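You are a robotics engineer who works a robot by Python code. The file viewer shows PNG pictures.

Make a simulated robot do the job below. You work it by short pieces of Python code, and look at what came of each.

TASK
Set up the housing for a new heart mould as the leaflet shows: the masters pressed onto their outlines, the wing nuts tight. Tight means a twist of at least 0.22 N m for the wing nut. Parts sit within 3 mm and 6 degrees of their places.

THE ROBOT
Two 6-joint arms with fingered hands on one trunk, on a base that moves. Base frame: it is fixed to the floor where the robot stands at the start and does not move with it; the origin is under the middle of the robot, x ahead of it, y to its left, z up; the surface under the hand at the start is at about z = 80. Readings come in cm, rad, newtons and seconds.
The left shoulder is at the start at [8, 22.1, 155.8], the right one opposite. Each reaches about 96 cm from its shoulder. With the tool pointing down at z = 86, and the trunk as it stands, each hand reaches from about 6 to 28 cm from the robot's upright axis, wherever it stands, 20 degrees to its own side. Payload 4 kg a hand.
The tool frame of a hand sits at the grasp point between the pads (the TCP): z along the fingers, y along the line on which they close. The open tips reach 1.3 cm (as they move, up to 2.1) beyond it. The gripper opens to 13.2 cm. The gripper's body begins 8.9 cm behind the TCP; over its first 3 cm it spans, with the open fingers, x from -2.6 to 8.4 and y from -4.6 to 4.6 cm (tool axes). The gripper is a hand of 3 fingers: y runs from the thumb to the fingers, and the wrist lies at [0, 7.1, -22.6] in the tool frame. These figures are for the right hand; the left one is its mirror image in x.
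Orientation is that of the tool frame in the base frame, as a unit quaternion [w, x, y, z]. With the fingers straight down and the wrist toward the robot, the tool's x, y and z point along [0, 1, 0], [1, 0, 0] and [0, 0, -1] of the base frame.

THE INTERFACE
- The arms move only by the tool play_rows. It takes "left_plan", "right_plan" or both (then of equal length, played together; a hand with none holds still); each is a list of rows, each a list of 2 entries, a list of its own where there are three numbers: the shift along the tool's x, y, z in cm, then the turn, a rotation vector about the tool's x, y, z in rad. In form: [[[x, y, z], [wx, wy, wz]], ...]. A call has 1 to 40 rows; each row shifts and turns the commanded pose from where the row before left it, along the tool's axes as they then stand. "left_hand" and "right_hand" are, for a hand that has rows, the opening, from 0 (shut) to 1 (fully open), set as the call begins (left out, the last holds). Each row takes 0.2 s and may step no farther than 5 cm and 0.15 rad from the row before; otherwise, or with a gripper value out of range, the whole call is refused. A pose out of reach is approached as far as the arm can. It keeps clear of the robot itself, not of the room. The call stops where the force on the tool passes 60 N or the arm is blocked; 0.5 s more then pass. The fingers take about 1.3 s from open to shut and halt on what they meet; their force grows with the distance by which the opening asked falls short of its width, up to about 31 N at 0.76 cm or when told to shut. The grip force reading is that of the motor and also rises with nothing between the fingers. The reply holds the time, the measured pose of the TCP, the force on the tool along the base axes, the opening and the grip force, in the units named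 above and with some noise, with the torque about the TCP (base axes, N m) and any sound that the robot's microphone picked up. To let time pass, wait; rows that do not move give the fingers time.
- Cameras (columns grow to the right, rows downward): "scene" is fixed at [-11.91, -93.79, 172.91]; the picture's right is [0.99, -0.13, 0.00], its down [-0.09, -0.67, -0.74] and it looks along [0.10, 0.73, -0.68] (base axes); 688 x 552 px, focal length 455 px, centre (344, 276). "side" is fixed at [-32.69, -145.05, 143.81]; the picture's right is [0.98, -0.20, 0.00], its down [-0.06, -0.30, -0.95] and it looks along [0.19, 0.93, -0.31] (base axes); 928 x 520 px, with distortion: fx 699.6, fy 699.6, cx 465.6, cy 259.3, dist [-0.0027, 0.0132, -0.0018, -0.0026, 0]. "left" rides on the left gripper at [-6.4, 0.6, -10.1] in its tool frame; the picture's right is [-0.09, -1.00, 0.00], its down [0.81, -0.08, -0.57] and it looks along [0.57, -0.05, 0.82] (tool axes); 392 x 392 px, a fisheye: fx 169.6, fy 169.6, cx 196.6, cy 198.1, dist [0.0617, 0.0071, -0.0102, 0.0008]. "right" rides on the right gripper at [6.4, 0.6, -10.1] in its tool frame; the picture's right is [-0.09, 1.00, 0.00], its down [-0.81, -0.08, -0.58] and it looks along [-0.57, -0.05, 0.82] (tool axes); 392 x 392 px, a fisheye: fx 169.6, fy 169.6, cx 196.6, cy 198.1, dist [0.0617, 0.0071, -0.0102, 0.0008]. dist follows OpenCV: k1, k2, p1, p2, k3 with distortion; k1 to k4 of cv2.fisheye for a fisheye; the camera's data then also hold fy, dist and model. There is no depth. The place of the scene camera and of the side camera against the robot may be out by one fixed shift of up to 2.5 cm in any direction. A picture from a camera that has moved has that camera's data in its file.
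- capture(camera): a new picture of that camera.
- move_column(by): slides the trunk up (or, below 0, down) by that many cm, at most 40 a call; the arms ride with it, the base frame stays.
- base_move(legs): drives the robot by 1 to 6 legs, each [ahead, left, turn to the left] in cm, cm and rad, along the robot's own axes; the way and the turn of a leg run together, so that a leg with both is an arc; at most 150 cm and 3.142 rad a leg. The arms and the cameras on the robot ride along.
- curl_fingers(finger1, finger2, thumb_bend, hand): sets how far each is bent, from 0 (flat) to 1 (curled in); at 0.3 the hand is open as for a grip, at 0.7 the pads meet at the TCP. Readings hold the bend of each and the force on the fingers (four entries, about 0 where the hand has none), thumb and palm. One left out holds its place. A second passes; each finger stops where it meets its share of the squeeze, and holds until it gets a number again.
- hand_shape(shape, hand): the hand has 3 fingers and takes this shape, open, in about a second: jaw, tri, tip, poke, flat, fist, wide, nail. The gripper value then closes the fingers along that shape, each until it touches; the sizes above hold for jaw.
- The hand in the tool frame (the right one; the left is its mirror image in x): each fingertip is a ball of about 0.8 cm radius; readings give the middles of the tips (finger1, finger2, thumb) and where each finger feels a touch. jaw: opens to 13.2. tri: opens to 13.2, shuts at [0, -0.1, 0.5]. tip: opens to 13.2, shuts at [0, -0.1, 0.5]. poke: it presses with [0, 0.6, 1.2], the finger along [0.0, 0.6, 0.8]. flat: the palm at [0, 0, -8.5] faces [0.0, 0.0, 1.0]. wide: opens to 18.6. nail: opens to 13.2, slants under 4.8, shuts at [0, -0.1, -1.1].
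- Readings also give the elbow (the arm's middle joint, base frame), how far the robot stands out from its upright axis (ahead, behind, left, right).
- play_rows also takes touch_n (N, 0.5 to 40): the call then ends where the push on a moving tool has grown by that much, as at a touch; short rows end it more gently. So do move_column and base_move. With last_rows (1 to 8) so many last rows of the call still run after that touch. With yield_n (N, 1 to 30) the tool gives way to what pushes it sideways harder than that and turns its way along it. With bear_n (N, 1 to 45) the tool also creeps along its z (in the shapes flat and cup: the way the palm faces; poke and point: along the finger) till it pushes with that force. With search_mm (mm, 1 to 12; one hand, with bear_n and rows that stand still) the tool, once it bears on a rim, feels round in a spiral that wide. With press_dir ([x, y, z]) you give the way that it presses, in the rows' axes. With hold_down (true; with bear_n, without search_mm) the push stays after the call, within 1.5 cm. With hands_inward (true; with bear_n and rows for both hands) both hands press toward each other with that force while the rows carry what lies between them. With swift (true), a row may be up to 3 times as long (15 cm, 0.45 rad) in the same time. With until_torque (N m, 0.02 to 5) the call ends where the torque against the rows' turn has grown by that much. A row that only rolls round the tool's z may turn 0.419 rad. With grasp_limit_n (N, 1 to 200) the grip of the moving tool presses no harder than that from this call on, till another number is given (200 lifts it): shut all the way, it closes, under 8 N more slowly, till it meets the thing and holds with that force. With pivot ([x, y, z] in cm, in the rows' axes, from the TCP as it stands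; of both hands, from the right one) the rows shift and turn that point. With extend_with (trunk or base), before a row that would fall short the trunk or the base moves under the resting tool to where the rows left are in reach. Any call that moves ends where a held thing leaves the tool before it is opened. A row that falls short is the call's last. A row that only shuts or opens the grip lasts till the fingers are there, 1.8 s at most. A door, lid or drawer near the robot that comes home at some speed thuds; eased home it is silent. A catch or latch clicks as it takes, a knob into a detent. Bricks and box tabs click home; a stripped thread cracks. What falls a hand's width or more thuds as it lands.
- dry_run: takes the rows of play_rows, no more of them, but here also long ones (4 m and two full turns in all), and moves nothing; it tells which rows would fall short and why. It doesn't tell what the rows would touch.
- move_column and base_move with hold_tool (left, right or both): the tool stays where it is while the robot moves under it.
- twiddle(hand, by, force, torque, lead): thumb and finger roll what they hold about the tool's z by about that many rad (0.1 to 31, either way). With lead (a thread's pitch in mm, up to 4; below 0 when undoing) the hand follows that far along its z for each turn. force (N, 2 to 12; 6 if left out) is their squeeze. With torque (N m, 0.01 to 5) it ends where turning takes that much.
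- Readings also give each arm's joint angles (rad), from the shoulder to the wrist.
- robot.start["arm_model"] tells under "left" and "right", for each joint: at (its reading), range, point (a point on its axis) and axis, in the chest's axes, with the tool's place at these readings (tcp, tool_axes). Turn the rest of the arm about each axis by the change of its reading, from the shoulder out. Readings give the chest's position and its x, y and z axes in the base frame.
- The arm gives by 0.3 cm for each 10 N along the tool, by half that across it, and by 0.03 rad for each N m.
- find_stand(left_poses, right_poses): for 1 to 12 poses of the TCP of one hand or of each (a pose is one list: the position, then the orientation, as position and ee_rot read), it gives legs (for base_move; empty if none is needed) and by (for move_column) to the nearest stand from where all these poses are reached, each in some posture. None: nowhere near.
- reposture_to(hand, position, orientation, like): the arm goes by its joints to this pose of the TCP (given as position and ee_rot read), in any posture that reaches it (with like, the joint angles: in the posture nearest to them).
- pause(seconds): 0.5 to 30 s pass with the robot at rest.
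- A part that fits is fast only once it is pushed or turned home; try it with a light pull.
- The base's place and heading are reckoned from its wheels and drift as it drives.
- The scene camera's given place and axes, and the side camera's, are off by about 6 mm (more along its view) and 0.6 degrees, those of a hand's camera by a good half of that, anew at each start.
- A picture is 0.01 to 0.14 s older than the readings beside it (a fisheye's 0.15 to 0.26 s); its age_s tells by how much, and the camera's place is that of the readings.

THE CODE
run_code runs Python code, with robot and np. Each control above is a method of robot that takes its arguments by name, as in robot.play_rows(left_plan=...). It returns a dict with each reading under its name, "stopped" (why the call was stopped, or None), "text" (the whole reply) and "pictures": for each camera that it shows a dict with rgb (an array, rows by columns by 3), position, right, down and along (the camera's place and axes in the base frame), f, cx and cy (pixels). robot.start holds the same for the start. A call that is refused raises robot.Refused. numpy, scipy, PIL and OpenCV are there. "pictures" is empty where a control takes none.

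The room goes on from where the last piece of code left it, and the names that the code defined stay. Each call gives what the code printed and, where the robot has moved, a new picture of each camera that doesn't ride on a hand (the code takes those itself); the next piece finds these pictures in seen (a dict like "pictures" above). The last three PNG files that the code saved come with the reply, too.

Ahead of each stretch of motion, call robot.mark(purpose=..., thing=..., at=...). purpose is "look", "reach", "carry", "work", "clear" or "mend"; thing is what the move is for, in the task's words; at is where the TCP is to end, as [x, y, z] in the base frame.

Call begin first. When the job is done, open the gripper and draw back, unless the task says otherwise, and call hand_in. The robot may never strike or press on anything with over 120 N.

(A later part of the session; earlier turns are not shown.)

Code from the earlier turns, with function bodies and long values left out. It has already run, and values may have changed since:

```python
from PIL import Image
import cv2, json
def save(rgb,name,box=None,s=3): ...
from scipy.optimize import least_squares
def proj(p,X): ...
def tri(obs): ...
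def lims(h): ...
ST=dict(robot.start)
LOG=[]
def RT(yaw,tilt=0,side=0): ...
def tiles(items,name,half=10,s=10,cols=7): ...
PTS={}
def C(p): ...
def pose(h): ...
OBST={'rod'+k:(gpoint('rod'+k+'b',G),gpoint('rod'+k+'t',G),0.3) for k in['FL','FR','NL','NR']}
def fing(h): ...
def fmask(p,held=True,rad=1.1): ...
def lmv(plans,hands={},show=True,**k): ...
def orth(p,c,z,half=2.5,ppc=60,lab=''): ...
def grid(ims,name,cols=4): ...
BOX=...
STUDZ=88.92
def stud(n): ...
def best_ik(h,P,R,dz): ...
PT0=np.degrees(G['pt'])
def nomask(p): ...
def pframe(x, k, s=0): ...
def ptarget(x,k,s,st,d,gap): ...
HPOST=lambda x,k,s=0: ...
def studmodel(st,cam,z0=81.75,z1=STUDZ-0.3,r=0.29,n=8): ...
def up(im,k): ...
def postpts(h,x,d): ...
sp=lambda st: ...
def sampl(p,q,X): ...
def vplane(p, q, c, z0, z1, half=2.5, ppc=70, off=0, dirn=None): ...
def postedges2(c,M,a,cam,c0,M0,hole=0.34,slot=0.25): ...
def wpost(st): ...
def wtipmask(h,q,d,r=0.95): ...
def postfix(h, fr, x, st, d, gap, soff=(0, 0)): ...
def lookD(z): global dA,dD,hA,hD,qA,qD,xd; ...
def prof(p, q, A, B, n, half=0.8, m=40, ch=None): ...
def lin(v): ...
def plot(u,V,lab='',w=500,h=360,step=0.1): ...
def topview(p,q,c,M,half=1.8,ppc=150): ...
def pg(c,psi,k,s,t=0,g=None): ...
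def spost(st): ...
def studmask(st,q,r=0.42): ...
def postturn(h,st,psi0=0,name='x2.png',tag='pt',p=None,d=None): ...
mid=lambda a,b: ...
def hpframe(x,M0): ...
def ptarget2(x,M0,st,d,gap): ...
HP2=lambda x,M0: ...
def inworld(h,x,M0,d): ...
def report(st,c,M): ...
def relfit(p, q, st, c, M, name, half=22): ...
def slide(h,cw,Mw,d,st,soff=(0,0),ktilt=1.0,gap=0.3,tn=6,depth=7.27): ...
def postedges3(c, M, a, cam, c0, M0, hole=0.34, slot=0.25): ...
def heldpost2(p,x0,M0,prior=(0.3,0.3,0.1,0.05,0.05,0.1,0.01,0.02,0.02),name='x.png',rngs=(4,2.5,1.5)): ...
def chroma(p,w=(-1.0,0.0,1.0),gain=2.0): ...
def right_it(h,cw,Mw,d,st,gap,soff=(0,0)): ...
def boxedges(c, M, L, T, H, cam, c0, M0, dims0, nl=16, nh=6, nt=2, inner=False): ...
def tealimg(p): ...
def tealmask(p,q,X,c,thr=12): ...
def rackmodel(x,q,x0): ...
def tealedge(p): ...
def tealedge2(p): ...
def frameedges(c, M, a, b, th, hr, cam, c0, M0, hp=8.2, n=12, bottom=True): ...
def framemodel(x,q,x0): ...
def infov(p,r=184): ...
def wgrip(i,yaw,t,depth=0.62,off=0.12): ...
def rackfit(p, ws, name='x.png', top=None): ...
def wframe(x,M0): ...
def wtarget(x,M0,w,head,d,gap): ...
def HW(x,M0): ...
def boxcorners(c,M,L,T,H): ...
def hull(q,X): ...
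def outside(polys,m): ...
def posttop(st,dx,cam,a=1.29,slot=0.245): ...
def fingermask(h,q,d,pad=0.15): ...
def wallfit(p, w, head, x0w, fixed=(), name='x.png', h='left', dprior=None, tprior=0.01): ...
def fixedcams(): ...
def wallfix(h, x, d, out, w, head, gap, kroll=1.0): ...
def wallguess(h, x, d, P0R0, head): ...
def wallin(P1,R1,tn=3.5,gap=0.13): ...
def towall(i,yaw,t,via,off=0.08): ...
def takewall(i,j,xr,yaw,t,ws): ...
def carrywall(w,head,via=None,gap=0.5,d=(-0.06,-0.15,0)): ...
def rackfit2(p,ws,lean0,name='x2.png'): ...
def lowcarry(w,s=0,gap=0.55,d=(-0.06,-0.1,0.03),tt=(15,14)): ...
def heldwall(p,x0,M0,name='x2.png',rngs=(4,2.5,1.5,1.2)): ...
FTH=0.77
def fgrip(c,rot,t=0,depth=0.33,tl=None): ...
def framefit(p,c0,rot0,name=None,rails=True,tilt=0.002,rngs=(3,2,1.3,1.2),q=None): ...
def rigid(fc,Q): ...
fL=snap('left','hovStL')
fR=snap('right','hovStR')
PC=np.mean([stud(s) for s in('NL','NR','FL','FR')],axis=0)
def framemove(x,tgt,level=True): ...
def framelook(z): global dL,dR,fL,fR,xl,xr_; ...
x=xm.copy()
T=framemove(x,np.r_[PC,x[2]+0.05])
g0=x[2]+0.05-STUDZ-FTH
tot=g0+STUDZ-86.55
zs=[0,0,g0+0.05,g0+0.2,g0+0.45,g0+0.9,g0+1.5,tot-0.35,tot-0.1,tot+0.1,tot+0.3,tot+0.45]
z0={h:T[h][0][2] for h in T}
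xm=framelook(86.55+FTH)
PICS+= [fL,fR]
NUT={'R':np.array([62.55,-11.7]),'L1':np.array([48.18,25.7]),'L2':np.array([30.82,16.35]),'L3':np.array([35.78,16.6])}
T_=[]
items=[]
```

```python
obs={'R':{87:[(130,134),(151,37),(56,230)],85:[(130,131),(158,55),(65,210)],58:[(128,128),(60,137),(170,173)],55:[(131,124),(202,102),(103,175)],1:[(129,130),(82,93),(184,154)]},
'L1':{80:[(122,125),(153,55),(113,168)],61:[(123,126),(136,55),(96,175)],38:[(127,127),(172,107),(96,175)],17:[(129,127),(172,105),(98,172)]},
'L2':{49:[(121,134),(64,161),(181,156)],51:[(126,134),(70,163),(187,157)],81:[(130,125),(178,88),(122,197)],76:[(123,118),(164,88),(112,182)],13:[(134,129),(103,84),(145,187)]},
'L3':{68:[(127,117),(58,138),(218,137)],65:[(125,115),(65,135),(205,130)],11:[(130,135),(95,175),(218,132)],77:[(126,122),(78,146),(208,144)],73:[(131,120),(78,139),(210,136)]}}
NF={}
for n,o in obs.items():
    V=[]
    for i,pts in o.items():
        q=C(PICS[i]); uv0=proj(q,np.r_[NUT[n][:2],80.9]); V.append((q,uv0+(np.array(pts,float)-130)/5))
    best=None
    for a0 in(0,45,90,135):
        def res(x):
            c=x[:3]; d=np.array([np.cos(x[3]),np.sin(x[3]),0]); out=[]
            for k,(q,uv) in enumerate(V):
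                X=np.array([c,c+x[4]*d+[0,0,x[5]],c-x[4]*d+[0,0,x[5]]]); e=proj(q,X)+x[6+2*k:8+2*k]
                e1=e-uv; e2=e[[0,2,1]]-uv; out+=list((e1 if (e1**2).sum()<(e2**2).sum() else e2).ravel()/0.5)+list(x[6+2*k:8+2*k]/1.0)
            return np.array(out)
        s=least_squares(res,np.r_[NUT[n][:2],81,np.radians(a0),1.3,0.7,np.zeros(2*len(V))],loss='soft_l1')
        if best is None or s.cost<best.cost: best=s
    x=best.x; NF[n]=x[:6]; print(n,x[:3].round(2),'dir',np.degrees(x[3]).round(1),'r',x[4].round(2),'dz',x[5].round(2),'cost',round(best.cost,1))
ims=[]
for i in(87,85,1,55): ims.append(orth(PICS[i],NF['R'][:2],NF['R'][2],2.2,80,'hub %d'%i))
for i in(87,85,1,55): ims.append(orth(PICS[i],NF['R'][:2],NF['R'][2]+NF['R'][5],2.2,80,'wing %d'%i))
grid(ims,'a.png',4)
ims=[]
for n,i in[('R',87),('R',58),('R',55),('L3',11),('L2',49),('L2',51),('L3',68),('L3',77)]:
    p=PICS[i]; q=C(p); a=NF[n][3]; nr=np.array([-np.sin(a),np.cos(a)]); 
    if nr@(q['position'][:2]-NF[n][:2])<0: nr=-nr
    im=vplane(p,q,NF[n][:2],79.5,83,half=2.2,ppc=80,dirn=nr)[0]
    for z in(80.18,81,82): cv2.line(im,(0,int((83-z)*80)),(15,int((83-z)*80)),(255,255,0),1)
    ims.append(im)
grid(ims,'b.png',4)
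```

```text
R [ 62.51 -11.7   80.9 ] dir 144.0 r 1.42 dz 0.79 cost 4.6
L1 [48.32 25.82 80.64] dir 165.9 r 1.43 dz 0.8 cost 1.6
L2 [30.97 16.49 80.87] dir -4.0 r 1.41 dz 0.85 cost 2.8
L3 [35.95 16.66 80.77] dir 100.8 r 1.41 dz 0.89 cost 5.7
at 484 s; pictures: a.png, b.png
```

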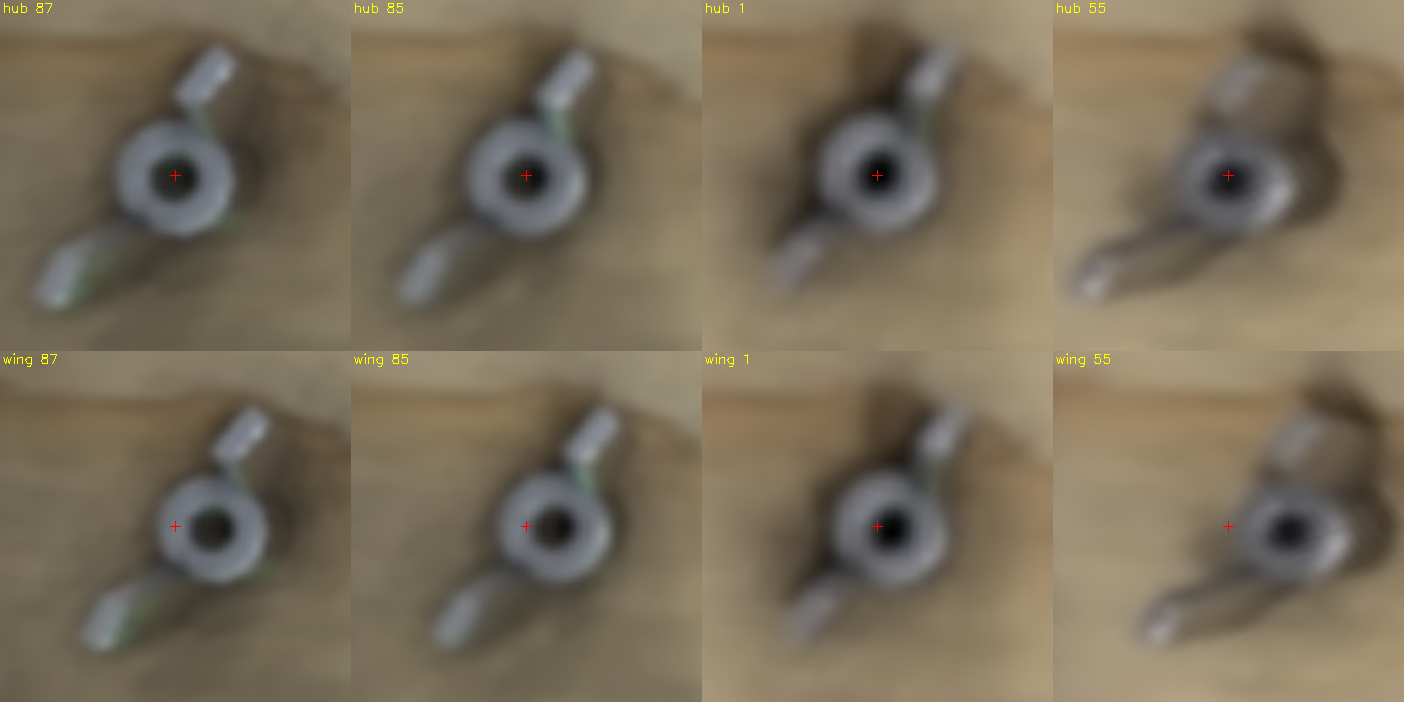

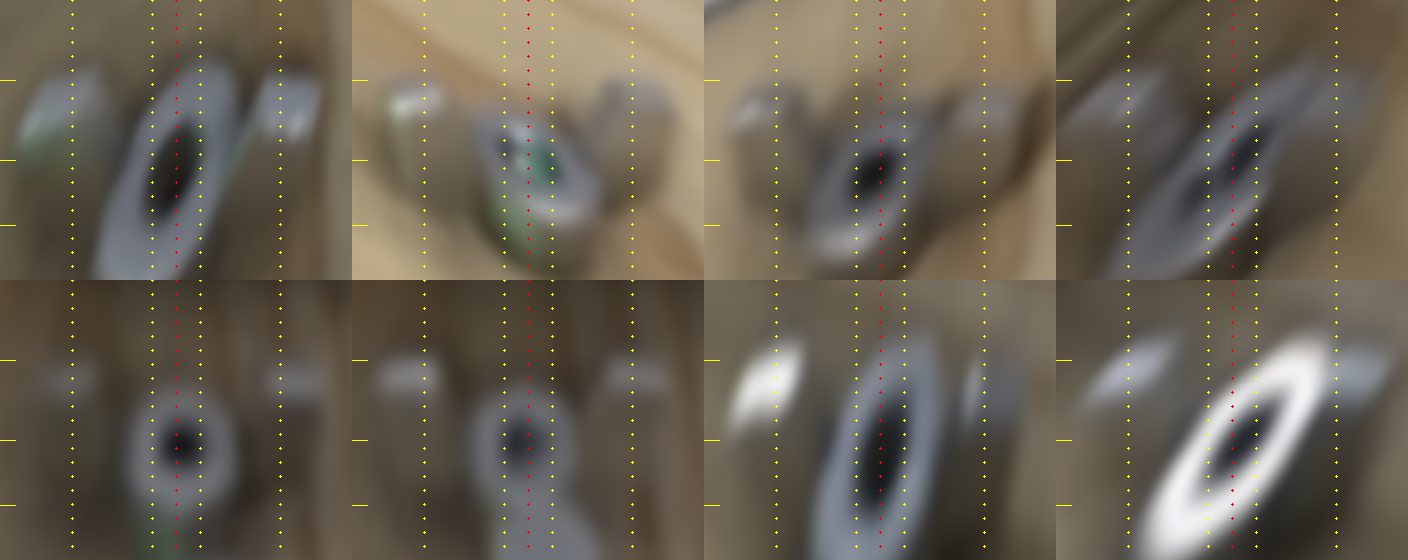

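```python
print(lims('left'),lims('right'))
print(robot.start['arm_model']['right'])
def yawrange(h,P,dz,step=10):
    s=''
    for y in range(-180,180,step):
        m,q=best_ik(h,P,RT(y),dz)
        s+= '#' if m>0.15 else '+' if m>0.05 else '.' if m>0 else ' '
    return s
print(' '*14+''.join('%-9d'%y for y in range(-180,180,90)))
for dz in(4,0,-6):
    for h,sts in(('left',['NL','FL','NR','FR']),('right',['NR','FR','NL','FL'])):
        for st in sts:
            print('%3d %-5s %s |'%(dz,h,st)+yawrange(h,np.r_[stud(st),89.5],dz)+'|')
T=np.array([l['left_wrist_torque'] for l in LOG if 'left_wrist_torque' in l and np.linalg.norm(l['left_contact_force'])<1.5]); print(T.std(0),np.median(np.abs(T),0))
print(ST['text'])
```

```text
[[-1.867  1.867]
 [-1.152  2.164]
 [ 0.035  2.566]
 [-2.862  2.862]
 [-2.007  2.007]
 [-3.002  3.002]] [[-1.867  1.867]
 [-1.152  2.164]
 [ 0.035  2.566]
 [-2.862  2.862]
 [-2.007  2.007]
 [-3.002  3.002]]
{'at': [0.0, 0.67719, 0.0, 0.65014, 0.0, -2.02301, 0.0], 'range': [[-1.8675, 1.8675], [-1.15192, 2.16421], [0.0, 0.0], [0.03491, 2.56563], [-2.86234, 2.86234], [-2.00713, 2.00713], [-3.00197, 3.00197]], 'point': [[7.42, -22.17, 10.39], [7.46, -22.16, 0.03], [14.54, -22.16, -8.71], [34.0, -22.15, -26.73], [43.73, -22.15, -33.01], [66.32, -22.14, -38.54], [61.85, -22.14, -43.93]], 'axis': [[0.0035, 0.0005, -1.0], [-0.0001, -1.0, -0.0005], [0.0, 0.0, 0.0], [-0.0001, -1.0, -0.0005], [0.9713, 0.0001, -0.2378], [0.0, -1.0, -0.0004], [-0.6383, 0.0004, -0.7698]], 'slides': [False, False, False, False, False, False, False], 'tcp': [59.38, -22.13, -61.15], 'tool_axes': [[0.0, 1.0, 0.0004], [1.0, 0.0, 0.0058], [0.0058, 0.0004, -1.0]]}
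              -180     -90      0        90       
  4 left  NL |#########+.         ++##########+ ##|
  4 left  FL |###########++..   ..++###########+ #|
  4 left  NR |#######++.      .++###########. ####|
  4 left  FR |###########       ############## +##|
  4 right NR |### ###########+.         .+########|
  4 right FR |#+ ############++.    ..++##########|
  4 right NL |##### +###########+..      .++######|
  4 right FL |###+ ###############     ###########|
  0 left  NL |########+            .+#########+ ##|
  0 left  FL |##########+.         .+##########+ #|
  0 left  NR |######+.          .+##########. ####|
  0 left  FR |##########++++.+++++############ +##|
  0 right NR |### ##########+.           .+#######|
  0 right FR |#+ ###########+.         .+#########|
  0 right NL |##### +##########+.          .+#####|
  0 right FL |###+ ############+++.....++#########|
 -6 left  NL |######+.               +########+ ##|
 -6 left  FL |########+.             .+########+ +|
 -6 left  NR |#####+              .+########  ####|
 -6 left  FR |#######+.           .+#########+ +##|
 -6 right NR |### +########+               .+#####|
 -6 right FR |#+ +########+.             .+#######|
 -6 right NL |##### .########+.              +####|
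 -6 right FL |###. ##########+.           .+######|
[0.02  0.021 0.019] [0.01 0.01 0.01]
t: 484.0
left_position: [38.59, 7.88, 87.35]
left_ee_rot: [-0.001, 0.014, 1.0, 0.01]
left_contact_force: [-0.8, 0.4, -0.1]
left_wrist_torque: [0.0, 0.01, 0.02]
left_width: 2.57
left_finger_force: 16.3
left_shape: jaw
left_bend: [0.65, 0.65, 0.61]
left_finger forces: [8.3, 8.0, 0.0, 0.0, 15.7, 0.1]
left_fingertips: [[-1.18, 1.71, 0.38], [1.2, 1.67, 0.5], [-0.03, -2.31, 0.31]]
left_touch: [[-1.24, 1.06, 0.39], [1.23, 1.11, 0.55], [0.02, -1.71, 0.27]]
left_joint angles: [-0.241, -0.159, 0.0, 1.644, 0.679, -1.372, 1.684]
left_elbow: [5.72, 22.6, 116.51]
right_position: [38.31, -8.71, 87.38]
right_ee_rot: [0.027, 1.0, -0.012, -0.002]
right_contact_force: [0.0, -0.9, -0.2]
right_wrist_torque: [0.01, 0.0, 0.06]
right_width: 2.41
right_finger_force: 16.2
right_shape: jaw
right_bend: [0.63, 0.63, 0.62]
right_finger forces: [7.4, 8.7, 0.1, 0.1, 14.9, 0.1]
right_fingertips: [[1.22, 1.91, 0.53], [-1.2, 1.93, 0.54], [0.03, -1.98, 0.41]]
right_touch: [[1.2, 1.44, 0.59], [-1.14, 1.36, 0.5], [0.04, -1.41, 0.36]]
right_joint angles: [-0.243, -0.175, 0.0, 1.67, 0.635, -1.354, 1.744]
right_elbow: [5.15, -22.76, 116.65]
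left joints allow a turn about the tool's z of: [1.047, -1.047]
right joints allow a turn about the tool's z of: [0.873, -1.047]
trunk travel left (down, up): [-79.6, 4.4]
robot x, y, heading: [-0.24, -0.15, -0.0]
stands out: [47.5, 29.0, 30.7, 30.8]
chest position: [0.21, 0.01, 154.22]
chest axes: [[1.0, 0.0, -0.0014], [0.0, 1.0, 0.0001], [0.0014, -0.0001, 1.0]]
stopped in row 12 (left hand): the force on the tool changed by as much as was asked; the commanded pose now lies on the row's line, as far along as the tool got
at 484 s; pictures: none, as the robot has not moved
```

```python
import os
p=PICS[2]; q=C(p); ppc=36
u=np.arange(35,-9,-1/ppc); v=np.arange(32,-1,-1/ppc); U,V=np.meshgrid(u,v)
X=np.dstack([53.2+0.5*V,U,80.4+0.866*V]); im=np.clip(sampl(p,q,X),0,255).astype(np.uint8); Image.fromarray(im).save('a.png')
f=fixedcams(); save(f[0]['rgb'],'b.png',(380,180,760,420),4)
```

```text
at 484 s; pictures: a.png, b.png
```

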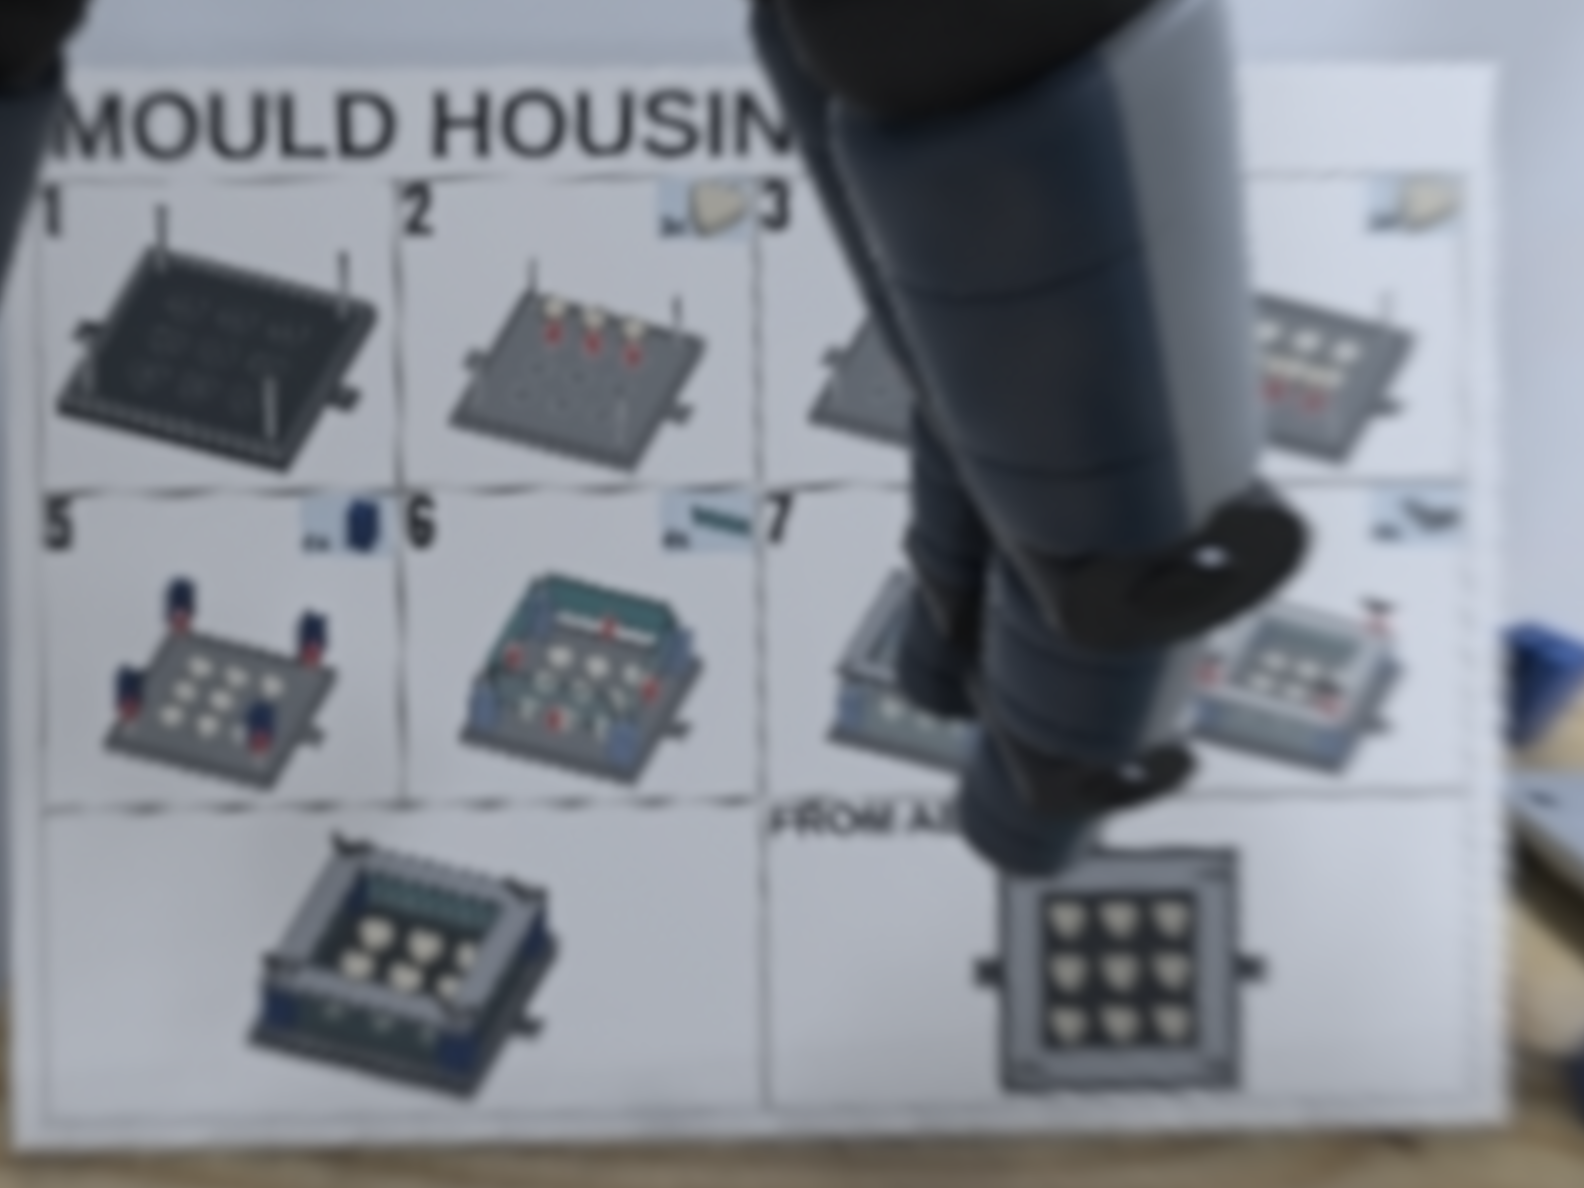

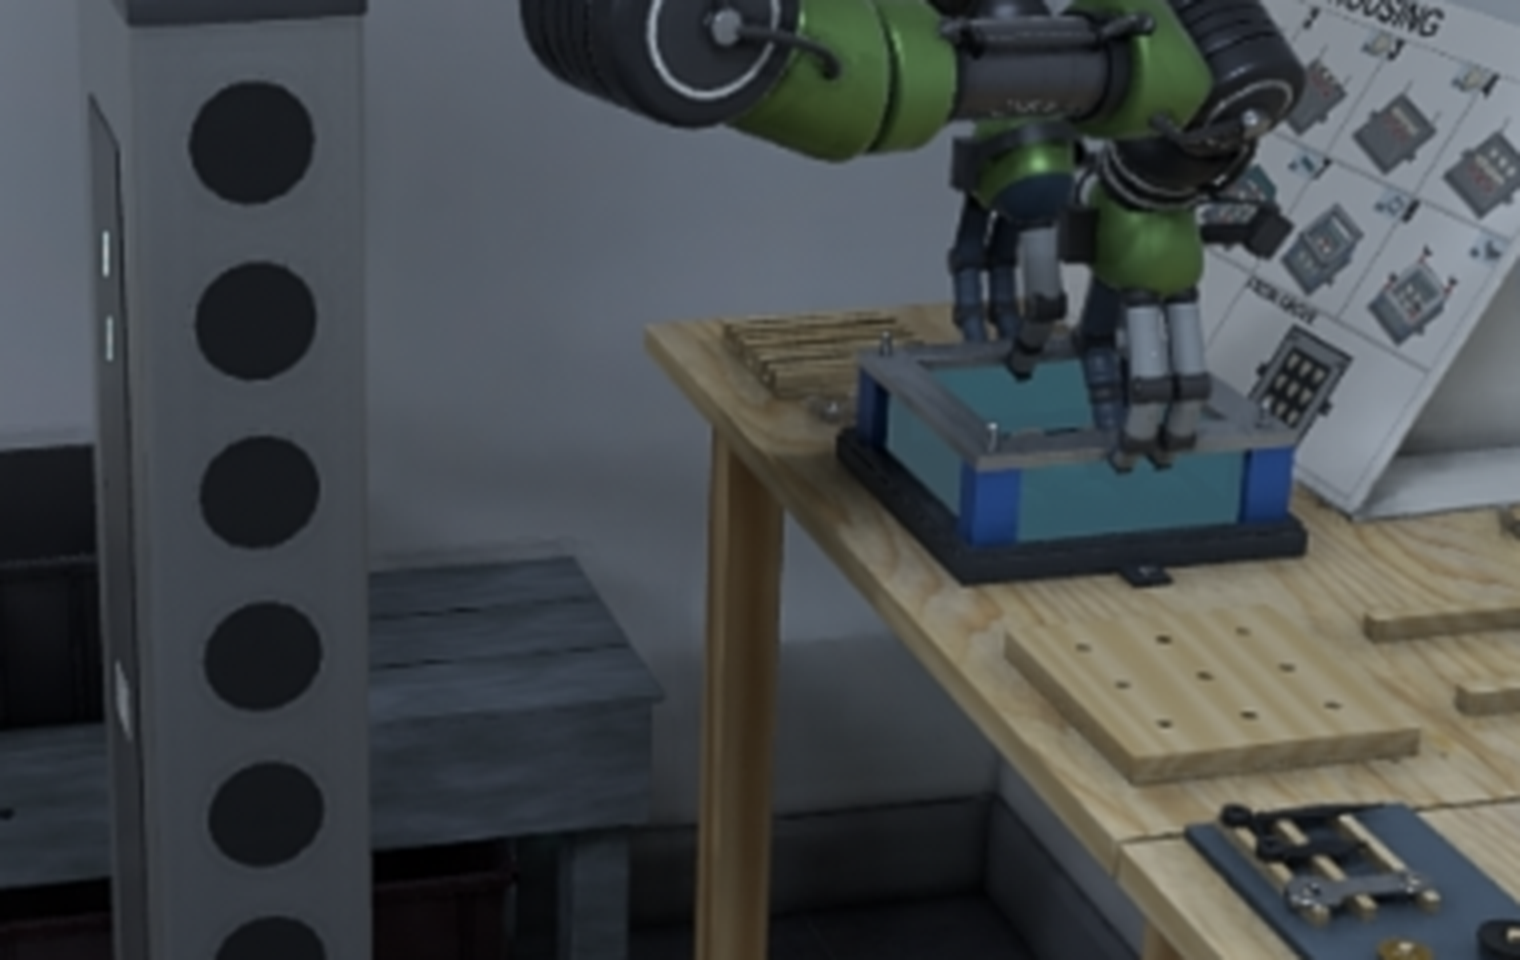

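```python
def line3(im,q,A,B,s,col=(255,0,0)):
    for t in np.linspace(0,1,25):
        u=proj(q,np.array(A)+t*(np.array(B)-np.array(A))); cv2.circle(im,(int((u[0]+.5)*s),int((u[1]+.5)*s)),1,col,-1)
ims=[]
for i in(87,85,55,1,58,88):
    p=PICS[i]; q=C(p); im=up(np.asarray(p['rgb'])*1.2,2).copy(); line3(im,q,[53.2,-8.3,80.4],[53.2+15.6,-8.3,107.4],2); line3(im,q,[53.2,-8.3,80.2],[72,-8.3,80.2],2,(0,255,0)); ims.append(im)
grid(ims[:4],'a.png',2)
im=up(f[1]['rgb'][120:400,380:660]*1.2,5); Image.fromarray(im).save('b.png')
```

```text
at 484 s; pictures: a.png, b.png
```

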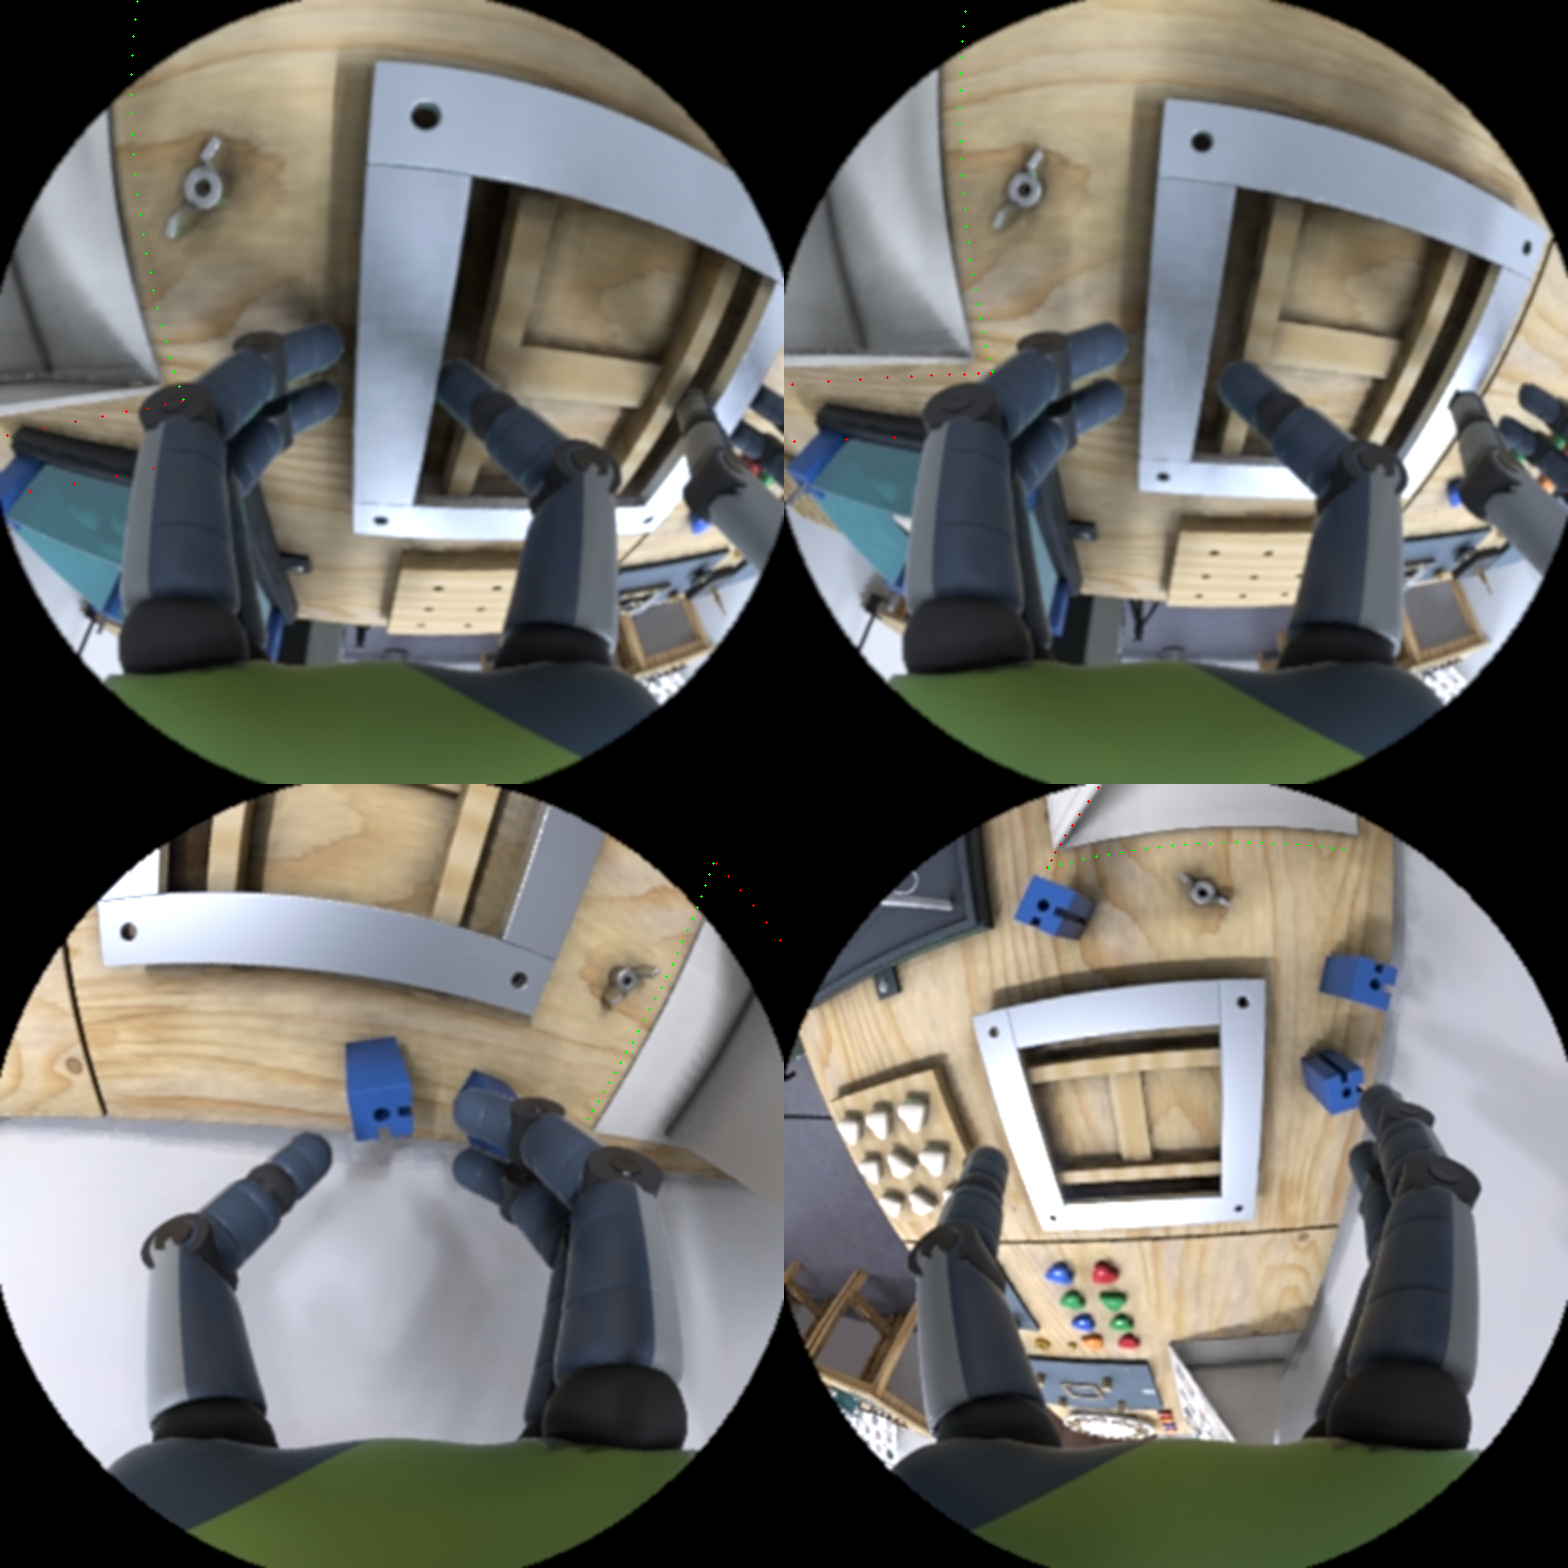

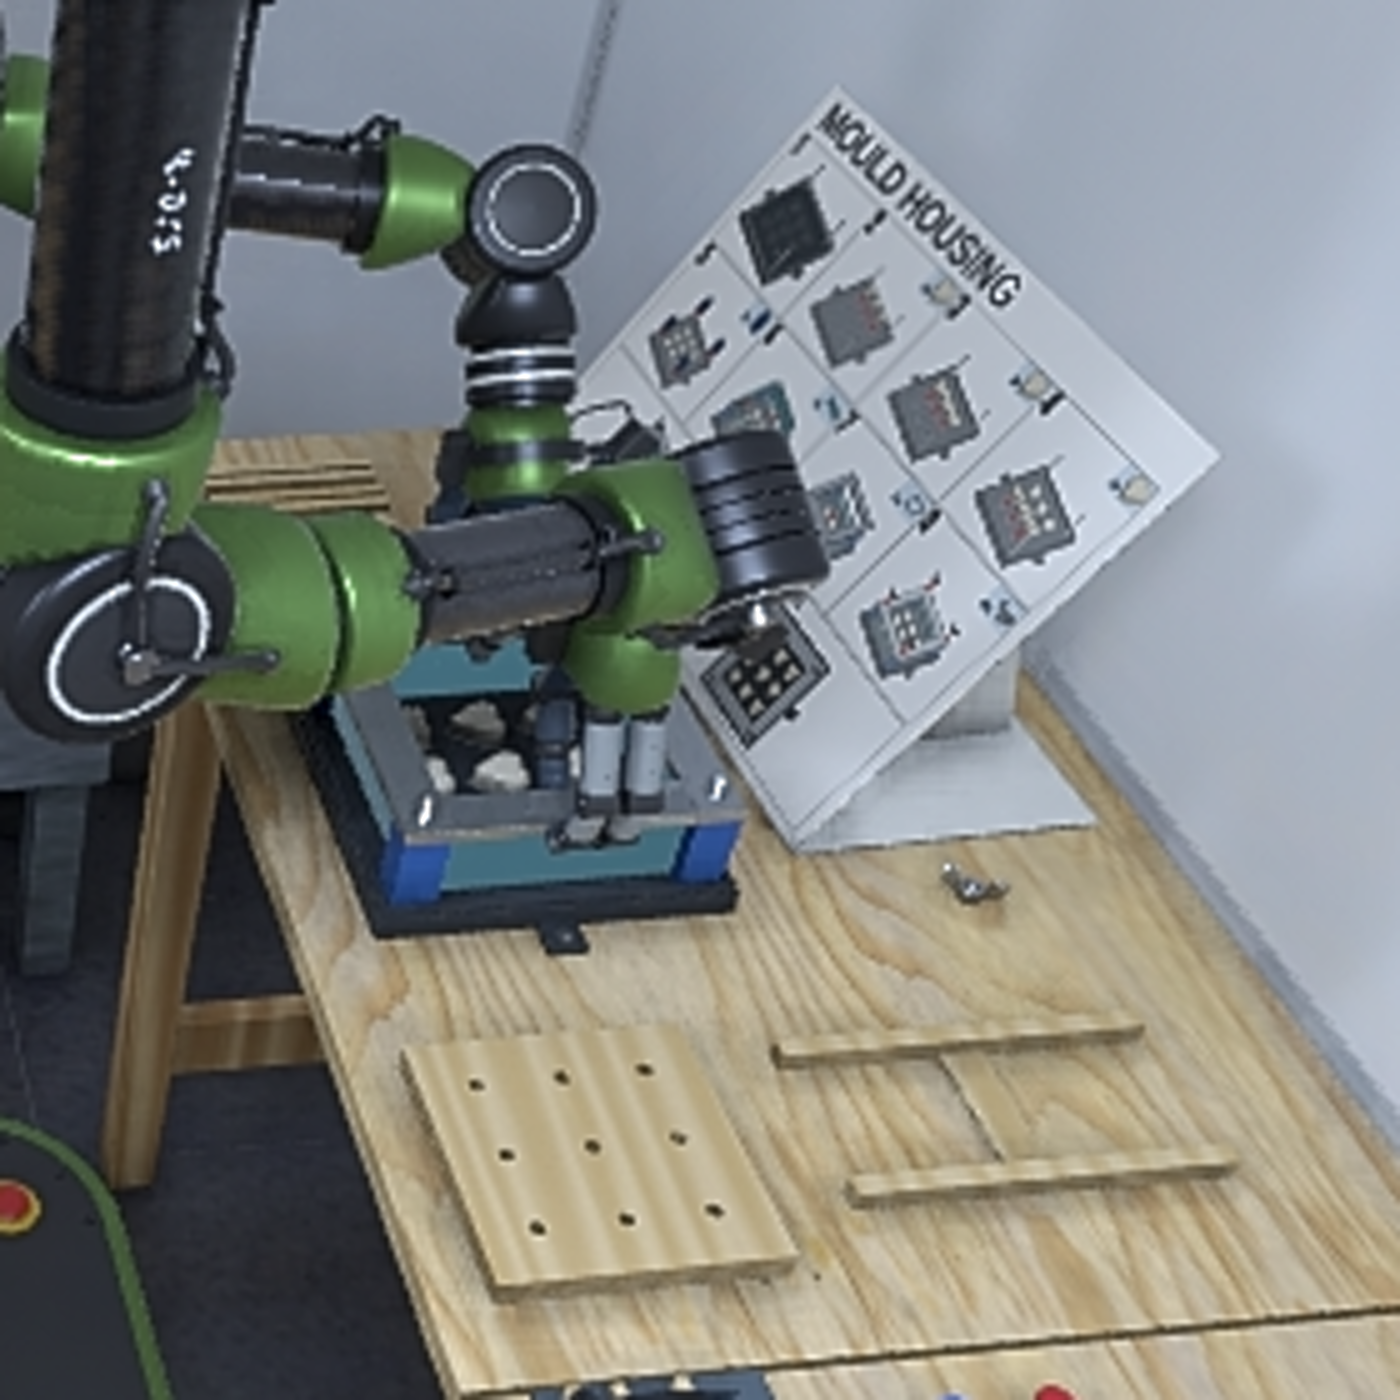

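```python
sd,sc=C(f[0]),C(f[1])
A,e=tri([(C(PICS[87]),np.array([158,385])/2-.5),(C(PICS[85]),np.array([186,355])/2-.5),(C(PICS[1]),np.array([273,66])/2-.5),(sc,np.array([380+795/5-.5,120+850/5-.5])),(sd,np.array([380+1352/4-.5,180+517/4-.5]))]); print(A,e)
B,e=tri([(C(PICS[55]),np.array([595,346])/2-.5),(C(PICS[1]),np.array([573,50])/2-.5),(sc,np.array([380+1095/5-.5,120+825/5-.5]))]); print('base far corner',B,e)
X2=np.array([53.2+0.5*30.3,35-1503/36,80.4+0.866*30.3]); T_,e=tri([(C(PICS[2]),proj(C(PICS[2]),X2)),(sc,np.array([380+1220/5-.5,120+455/5-.5]))]); print('top right',T_,e)
X2=np.array([53.2+0.5*30.3,35-15/36,80.4+0.866*30.3]); T2,e=tri([(C(PICS[2]),proj(C(PICS[2]),X2)),(sc,np.array([380+838/5-.5,120+87/5-.5]))]); print('top left',T2,e)
save(f[0]['rgb']*1.4,'a.png',(480,60,840,360),4)
save(f[1]['rgb']*1.2,'b.png',(250,20,660,400),3.5)
```

```text
[54.109 -7.216 80.355] [[0.5, -0.4], [0.4, 1.3], [1.1, -0.7], [-0.4, 0.1], [0.3, -0.3]]
base far corner [72.963 -6.968 80.068] [[-1.2, 0.1], [-1.2, 0.1], [0.1, -0.7]]
top right [ 68.865  -7.304 106.614] [[-0.0, -0.1], [0.0, -0.1]]
top left [ 68.453  34.523 106.518] [[-0.7, -0.7], [-0.1, -0.5]]
at 484 s; pictures: a.png, b.png
```

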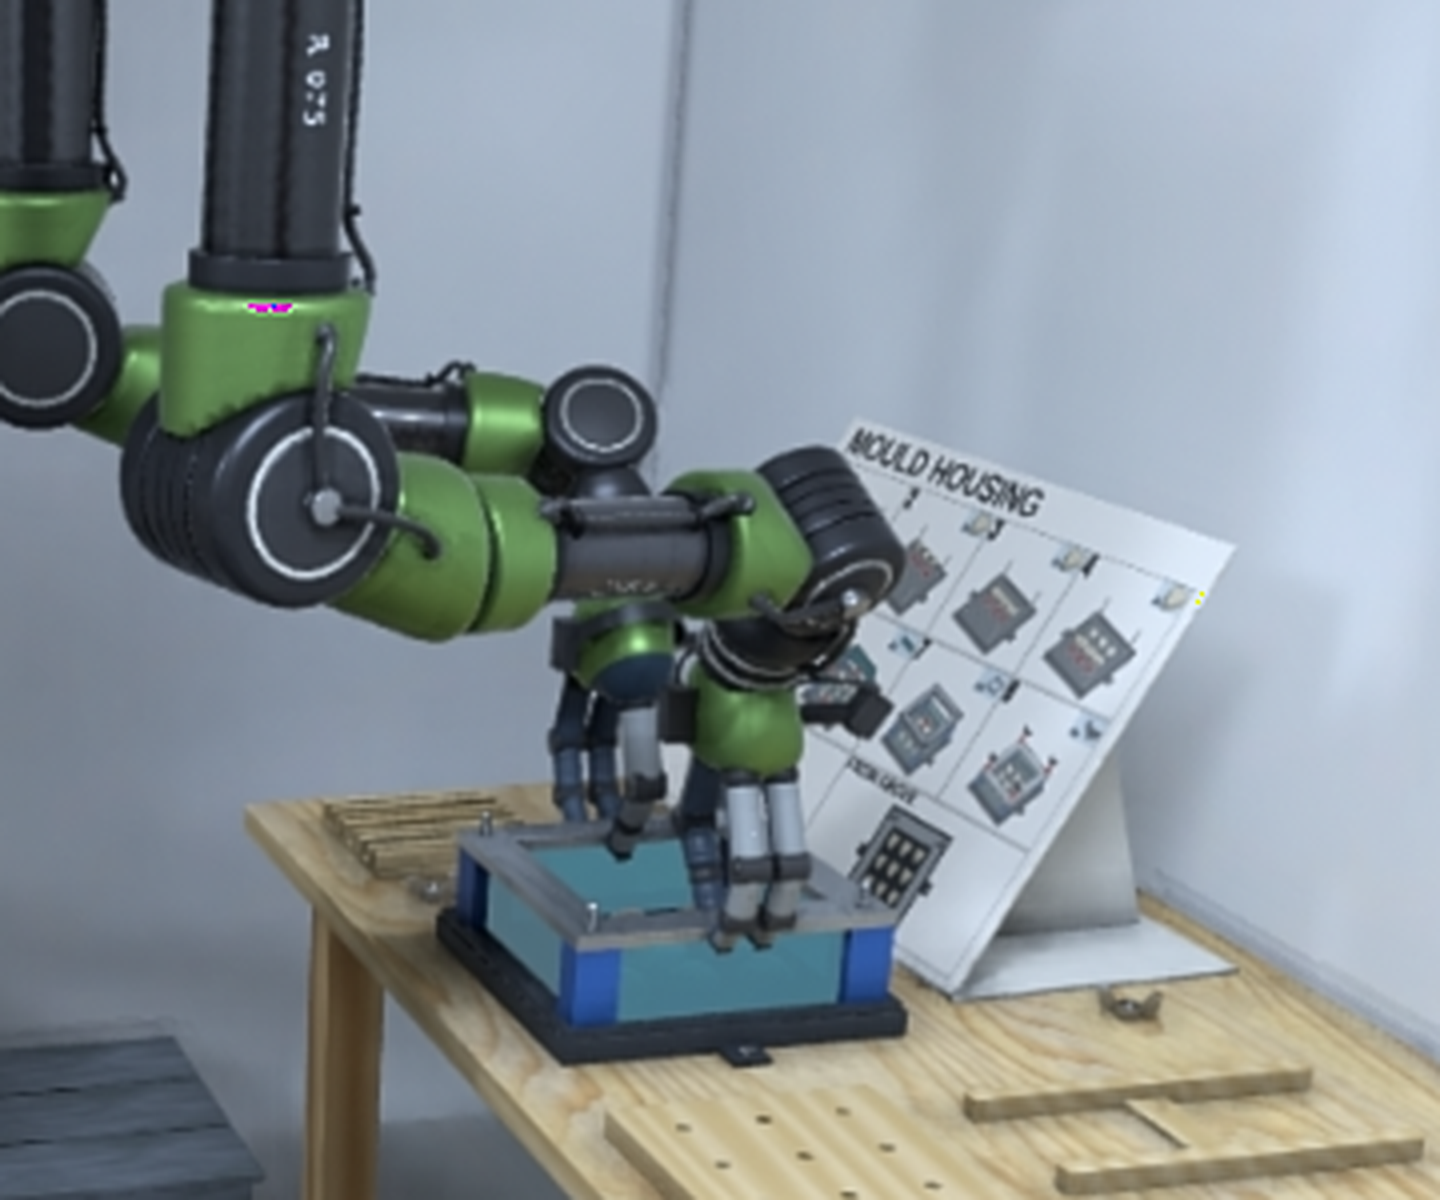

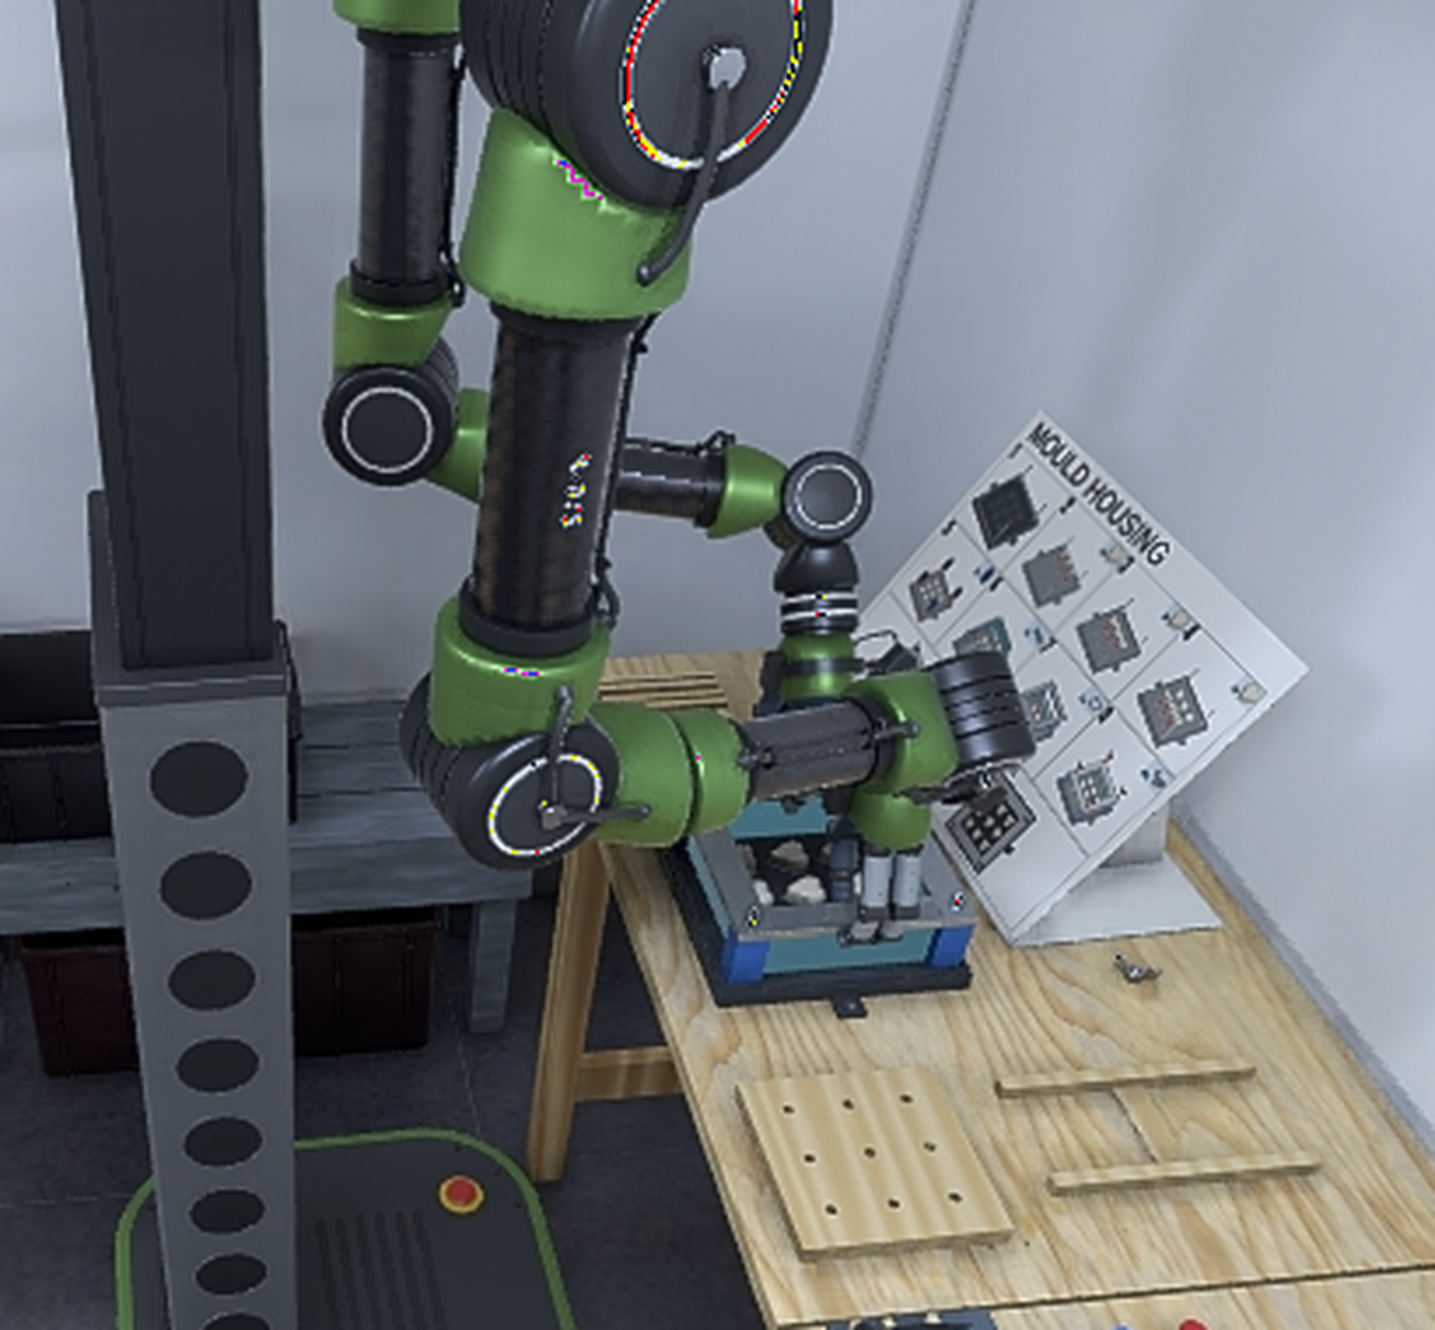

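```python
print('prop',tri([(sc,np.array([380+1010/5-.5,120+730/5-.5])),(sd,np.array([480+1137/4-.5,60+922/4-.5]))]))
for dz in(0,4):
  for n,h,ys in(('R','right',[-126]),('L1','left',[75.9,-104]),('L2','left',[86,-94]),('L3','left',[10.8,-169]),('L3','right',[10.8,-169])):
    for y in ys:
        print(dz,n,h,y,[ (t,best_ik(h,np.r_[NF[n][:2],81.5],RT(y,t),dz)[0]) for t in(0,4,8)], np.round(best_ik(h,np.r_[NF[n][:2],81.5],RT(y,4),dz)[1],2) if best_ik(h,np.r_[NF[n][:2],81.5],RT(y,4),dz)[1] is not None else None)
def yawrange(h,P,dz,tilt=0,step=10):
    s=''
    for y in range(-180,180,step):
        m,q=best_ik(h,P,RT(y,tilt),dz)
        s+= '#' if m>0.15 else '+' if m>0.05 else '.' if m>0 else ' '
    return s
print(' '*17+''.join('%-9d'%y for y in range(-180,180,90)))
for t in(4,7):
    for h,sts in(('left',['NL','FL','NR']),('right',['NR','FR'])):
        for st in sts: print('tilt %d %-5s %s |'%(t,h,st)+yawrange(h,np.r_[stud(st),90.2],4.2,t)+'|')
print(BOX.keys(),OBST.keys(),BOX['plate'],BOX['pNL'])
```

```text
prop (array([71.721,  0.984, 80.413]), [[-0.3, -0.0], [0.3, -0.0]])
0 R right -126 [(0, 0.48), (4, 0.38), (8, -9)] [-0.12  0.6   0.41  0.73 -0.7   1.82]
0 L1 left 75.9 [(0, 0.39), (4, 0.42), (8, 0.46)] [ 0.21  0.19  1.08  0.55 -1.58  1.03]
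0 L1 left -104 [(0, 0.75), (4, 0.77), (8, 0.78)] [-0.04  0.08  1.22 -0.65 -1.24 -1.57]
0 L2 left 86 [(0, 0.57), (4, 0.62), (8, 0.66)] [-0.   -0.33  1.62  0.64 -1.39  1.35]
0 L2 left -94 [(0, 0.38), (4, 0.43), (8, 0.49)] [-0.46 -0.29  1.59 -0.57 -1.57 -1.11]
0 L3 left 10.8 [(0, 0.03), (4, 0.09), (8, 0.14)] [-0.13 -0.07  1.39  0.2  -1.92  0.33]
0 L3 left -169 [(0, 0.66), (4, 0.55), (8, 0.46)] [-0.28 -0.33  1.62 -0.4  -0.76 -2.46]
0 L3 right 10.8 [(0, -9), (4, 0.31), (8, 0.45)] [-0.88  0.64  0.35  0.39 -1.51  0.56]
0 L3 right -169 [(0, 0.81), (4, 0.83), (8, 0.86)] [-1.03  0.24  1.01 -0.59 -0.9  -2.01]
4 R right -126 [(0, -9), (4, -9), (8, -9)] None
4 L1 left 75.9 [(0, 0.53), (4, 0.56), (8, 0.59)] [ 0.21  0.27  0.84  0.56 -1.45  0.94]
4 L1 left -104 [(0, 0.86), (4, 0.88), (8, 0.9)] [-0.04  0.14  1.01 -0.69 -1.12 -1.48]
4 L2 left 86 [(0, 0.66), (4, 0.71), (8, 0.76)] [-0.   -0.28  1.46  0.66 -1.29  1.28]
4 L2 left -94 [(0, 0.48), (4, 0.53), (8, 0.59)] [-0.46 -0.24  1.42 -0.58 -1.47 -1.04]
4 L3 left 10.8 [(0, 0.17), (4, 0.21), (8, 0.27)] [-0.13 -0.02  1.21  0.19 -1.79  0.3 ]
4 L3 left -169 [(0, 0.76), (4, 0.62), (8, 0.52)] [-0.28 -0.28  1.46 -0.45 -0.65 -2.38]
4 L3 right 10.8 [(0, -9), (4, -9), (8, -9)] None
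4 L3 right -169 [(0, 0.75), (4, 0.72), (8, 0.67)] [-1.03  0.33  0.75 -0.69 -0.76 -1.87]
                 -180     -90      0        90       
tilt 4 left  NL |#########++.       .+###########+ ##|
tilt 4 left  FL |###########+++.. ..++############+ +|
tilt 4 left  NR |########+.      .++###########. ####|
tilt 4 right NR |### +###########+.       .++########|
tilt 4 right FR |#+ ############++..   .++###########|
tilt 7 left  NL |##########++.     .++###########+ ##|
tilt 7 left  FL |############++....+++############+ +|
tilt 7 left  NR |########++..  ..++############  ####|
tilt 7 right NR |### +###########++.     .++#########|
tilt 7 right FR |#+ +############++.....++###########|
dict_keys(['plate', 'tray', 'tab', 'rails', 'pNL', 'pFL', 'pFR', 'pNR', 'wR', 'wL', 'wF', 'wN']) dict_keys(['rodFL', 'rodFR', 'rodNL', 'rodNR', 'rack', 'hFM', 'hFR', 'hFL', 'hML', 'hMM', 'hMR', 'hNR', 'hNL', 'hNM']) (array([38.6, -0.7]), 10.05, 10.05, 80, 82.05) (array([30.596,  7.692]), 1.3, 1.3, 81.6, 86.55, np.float64(-0.0233557325560991))
at 484 s; pictures: none, as the robot has not moved
```

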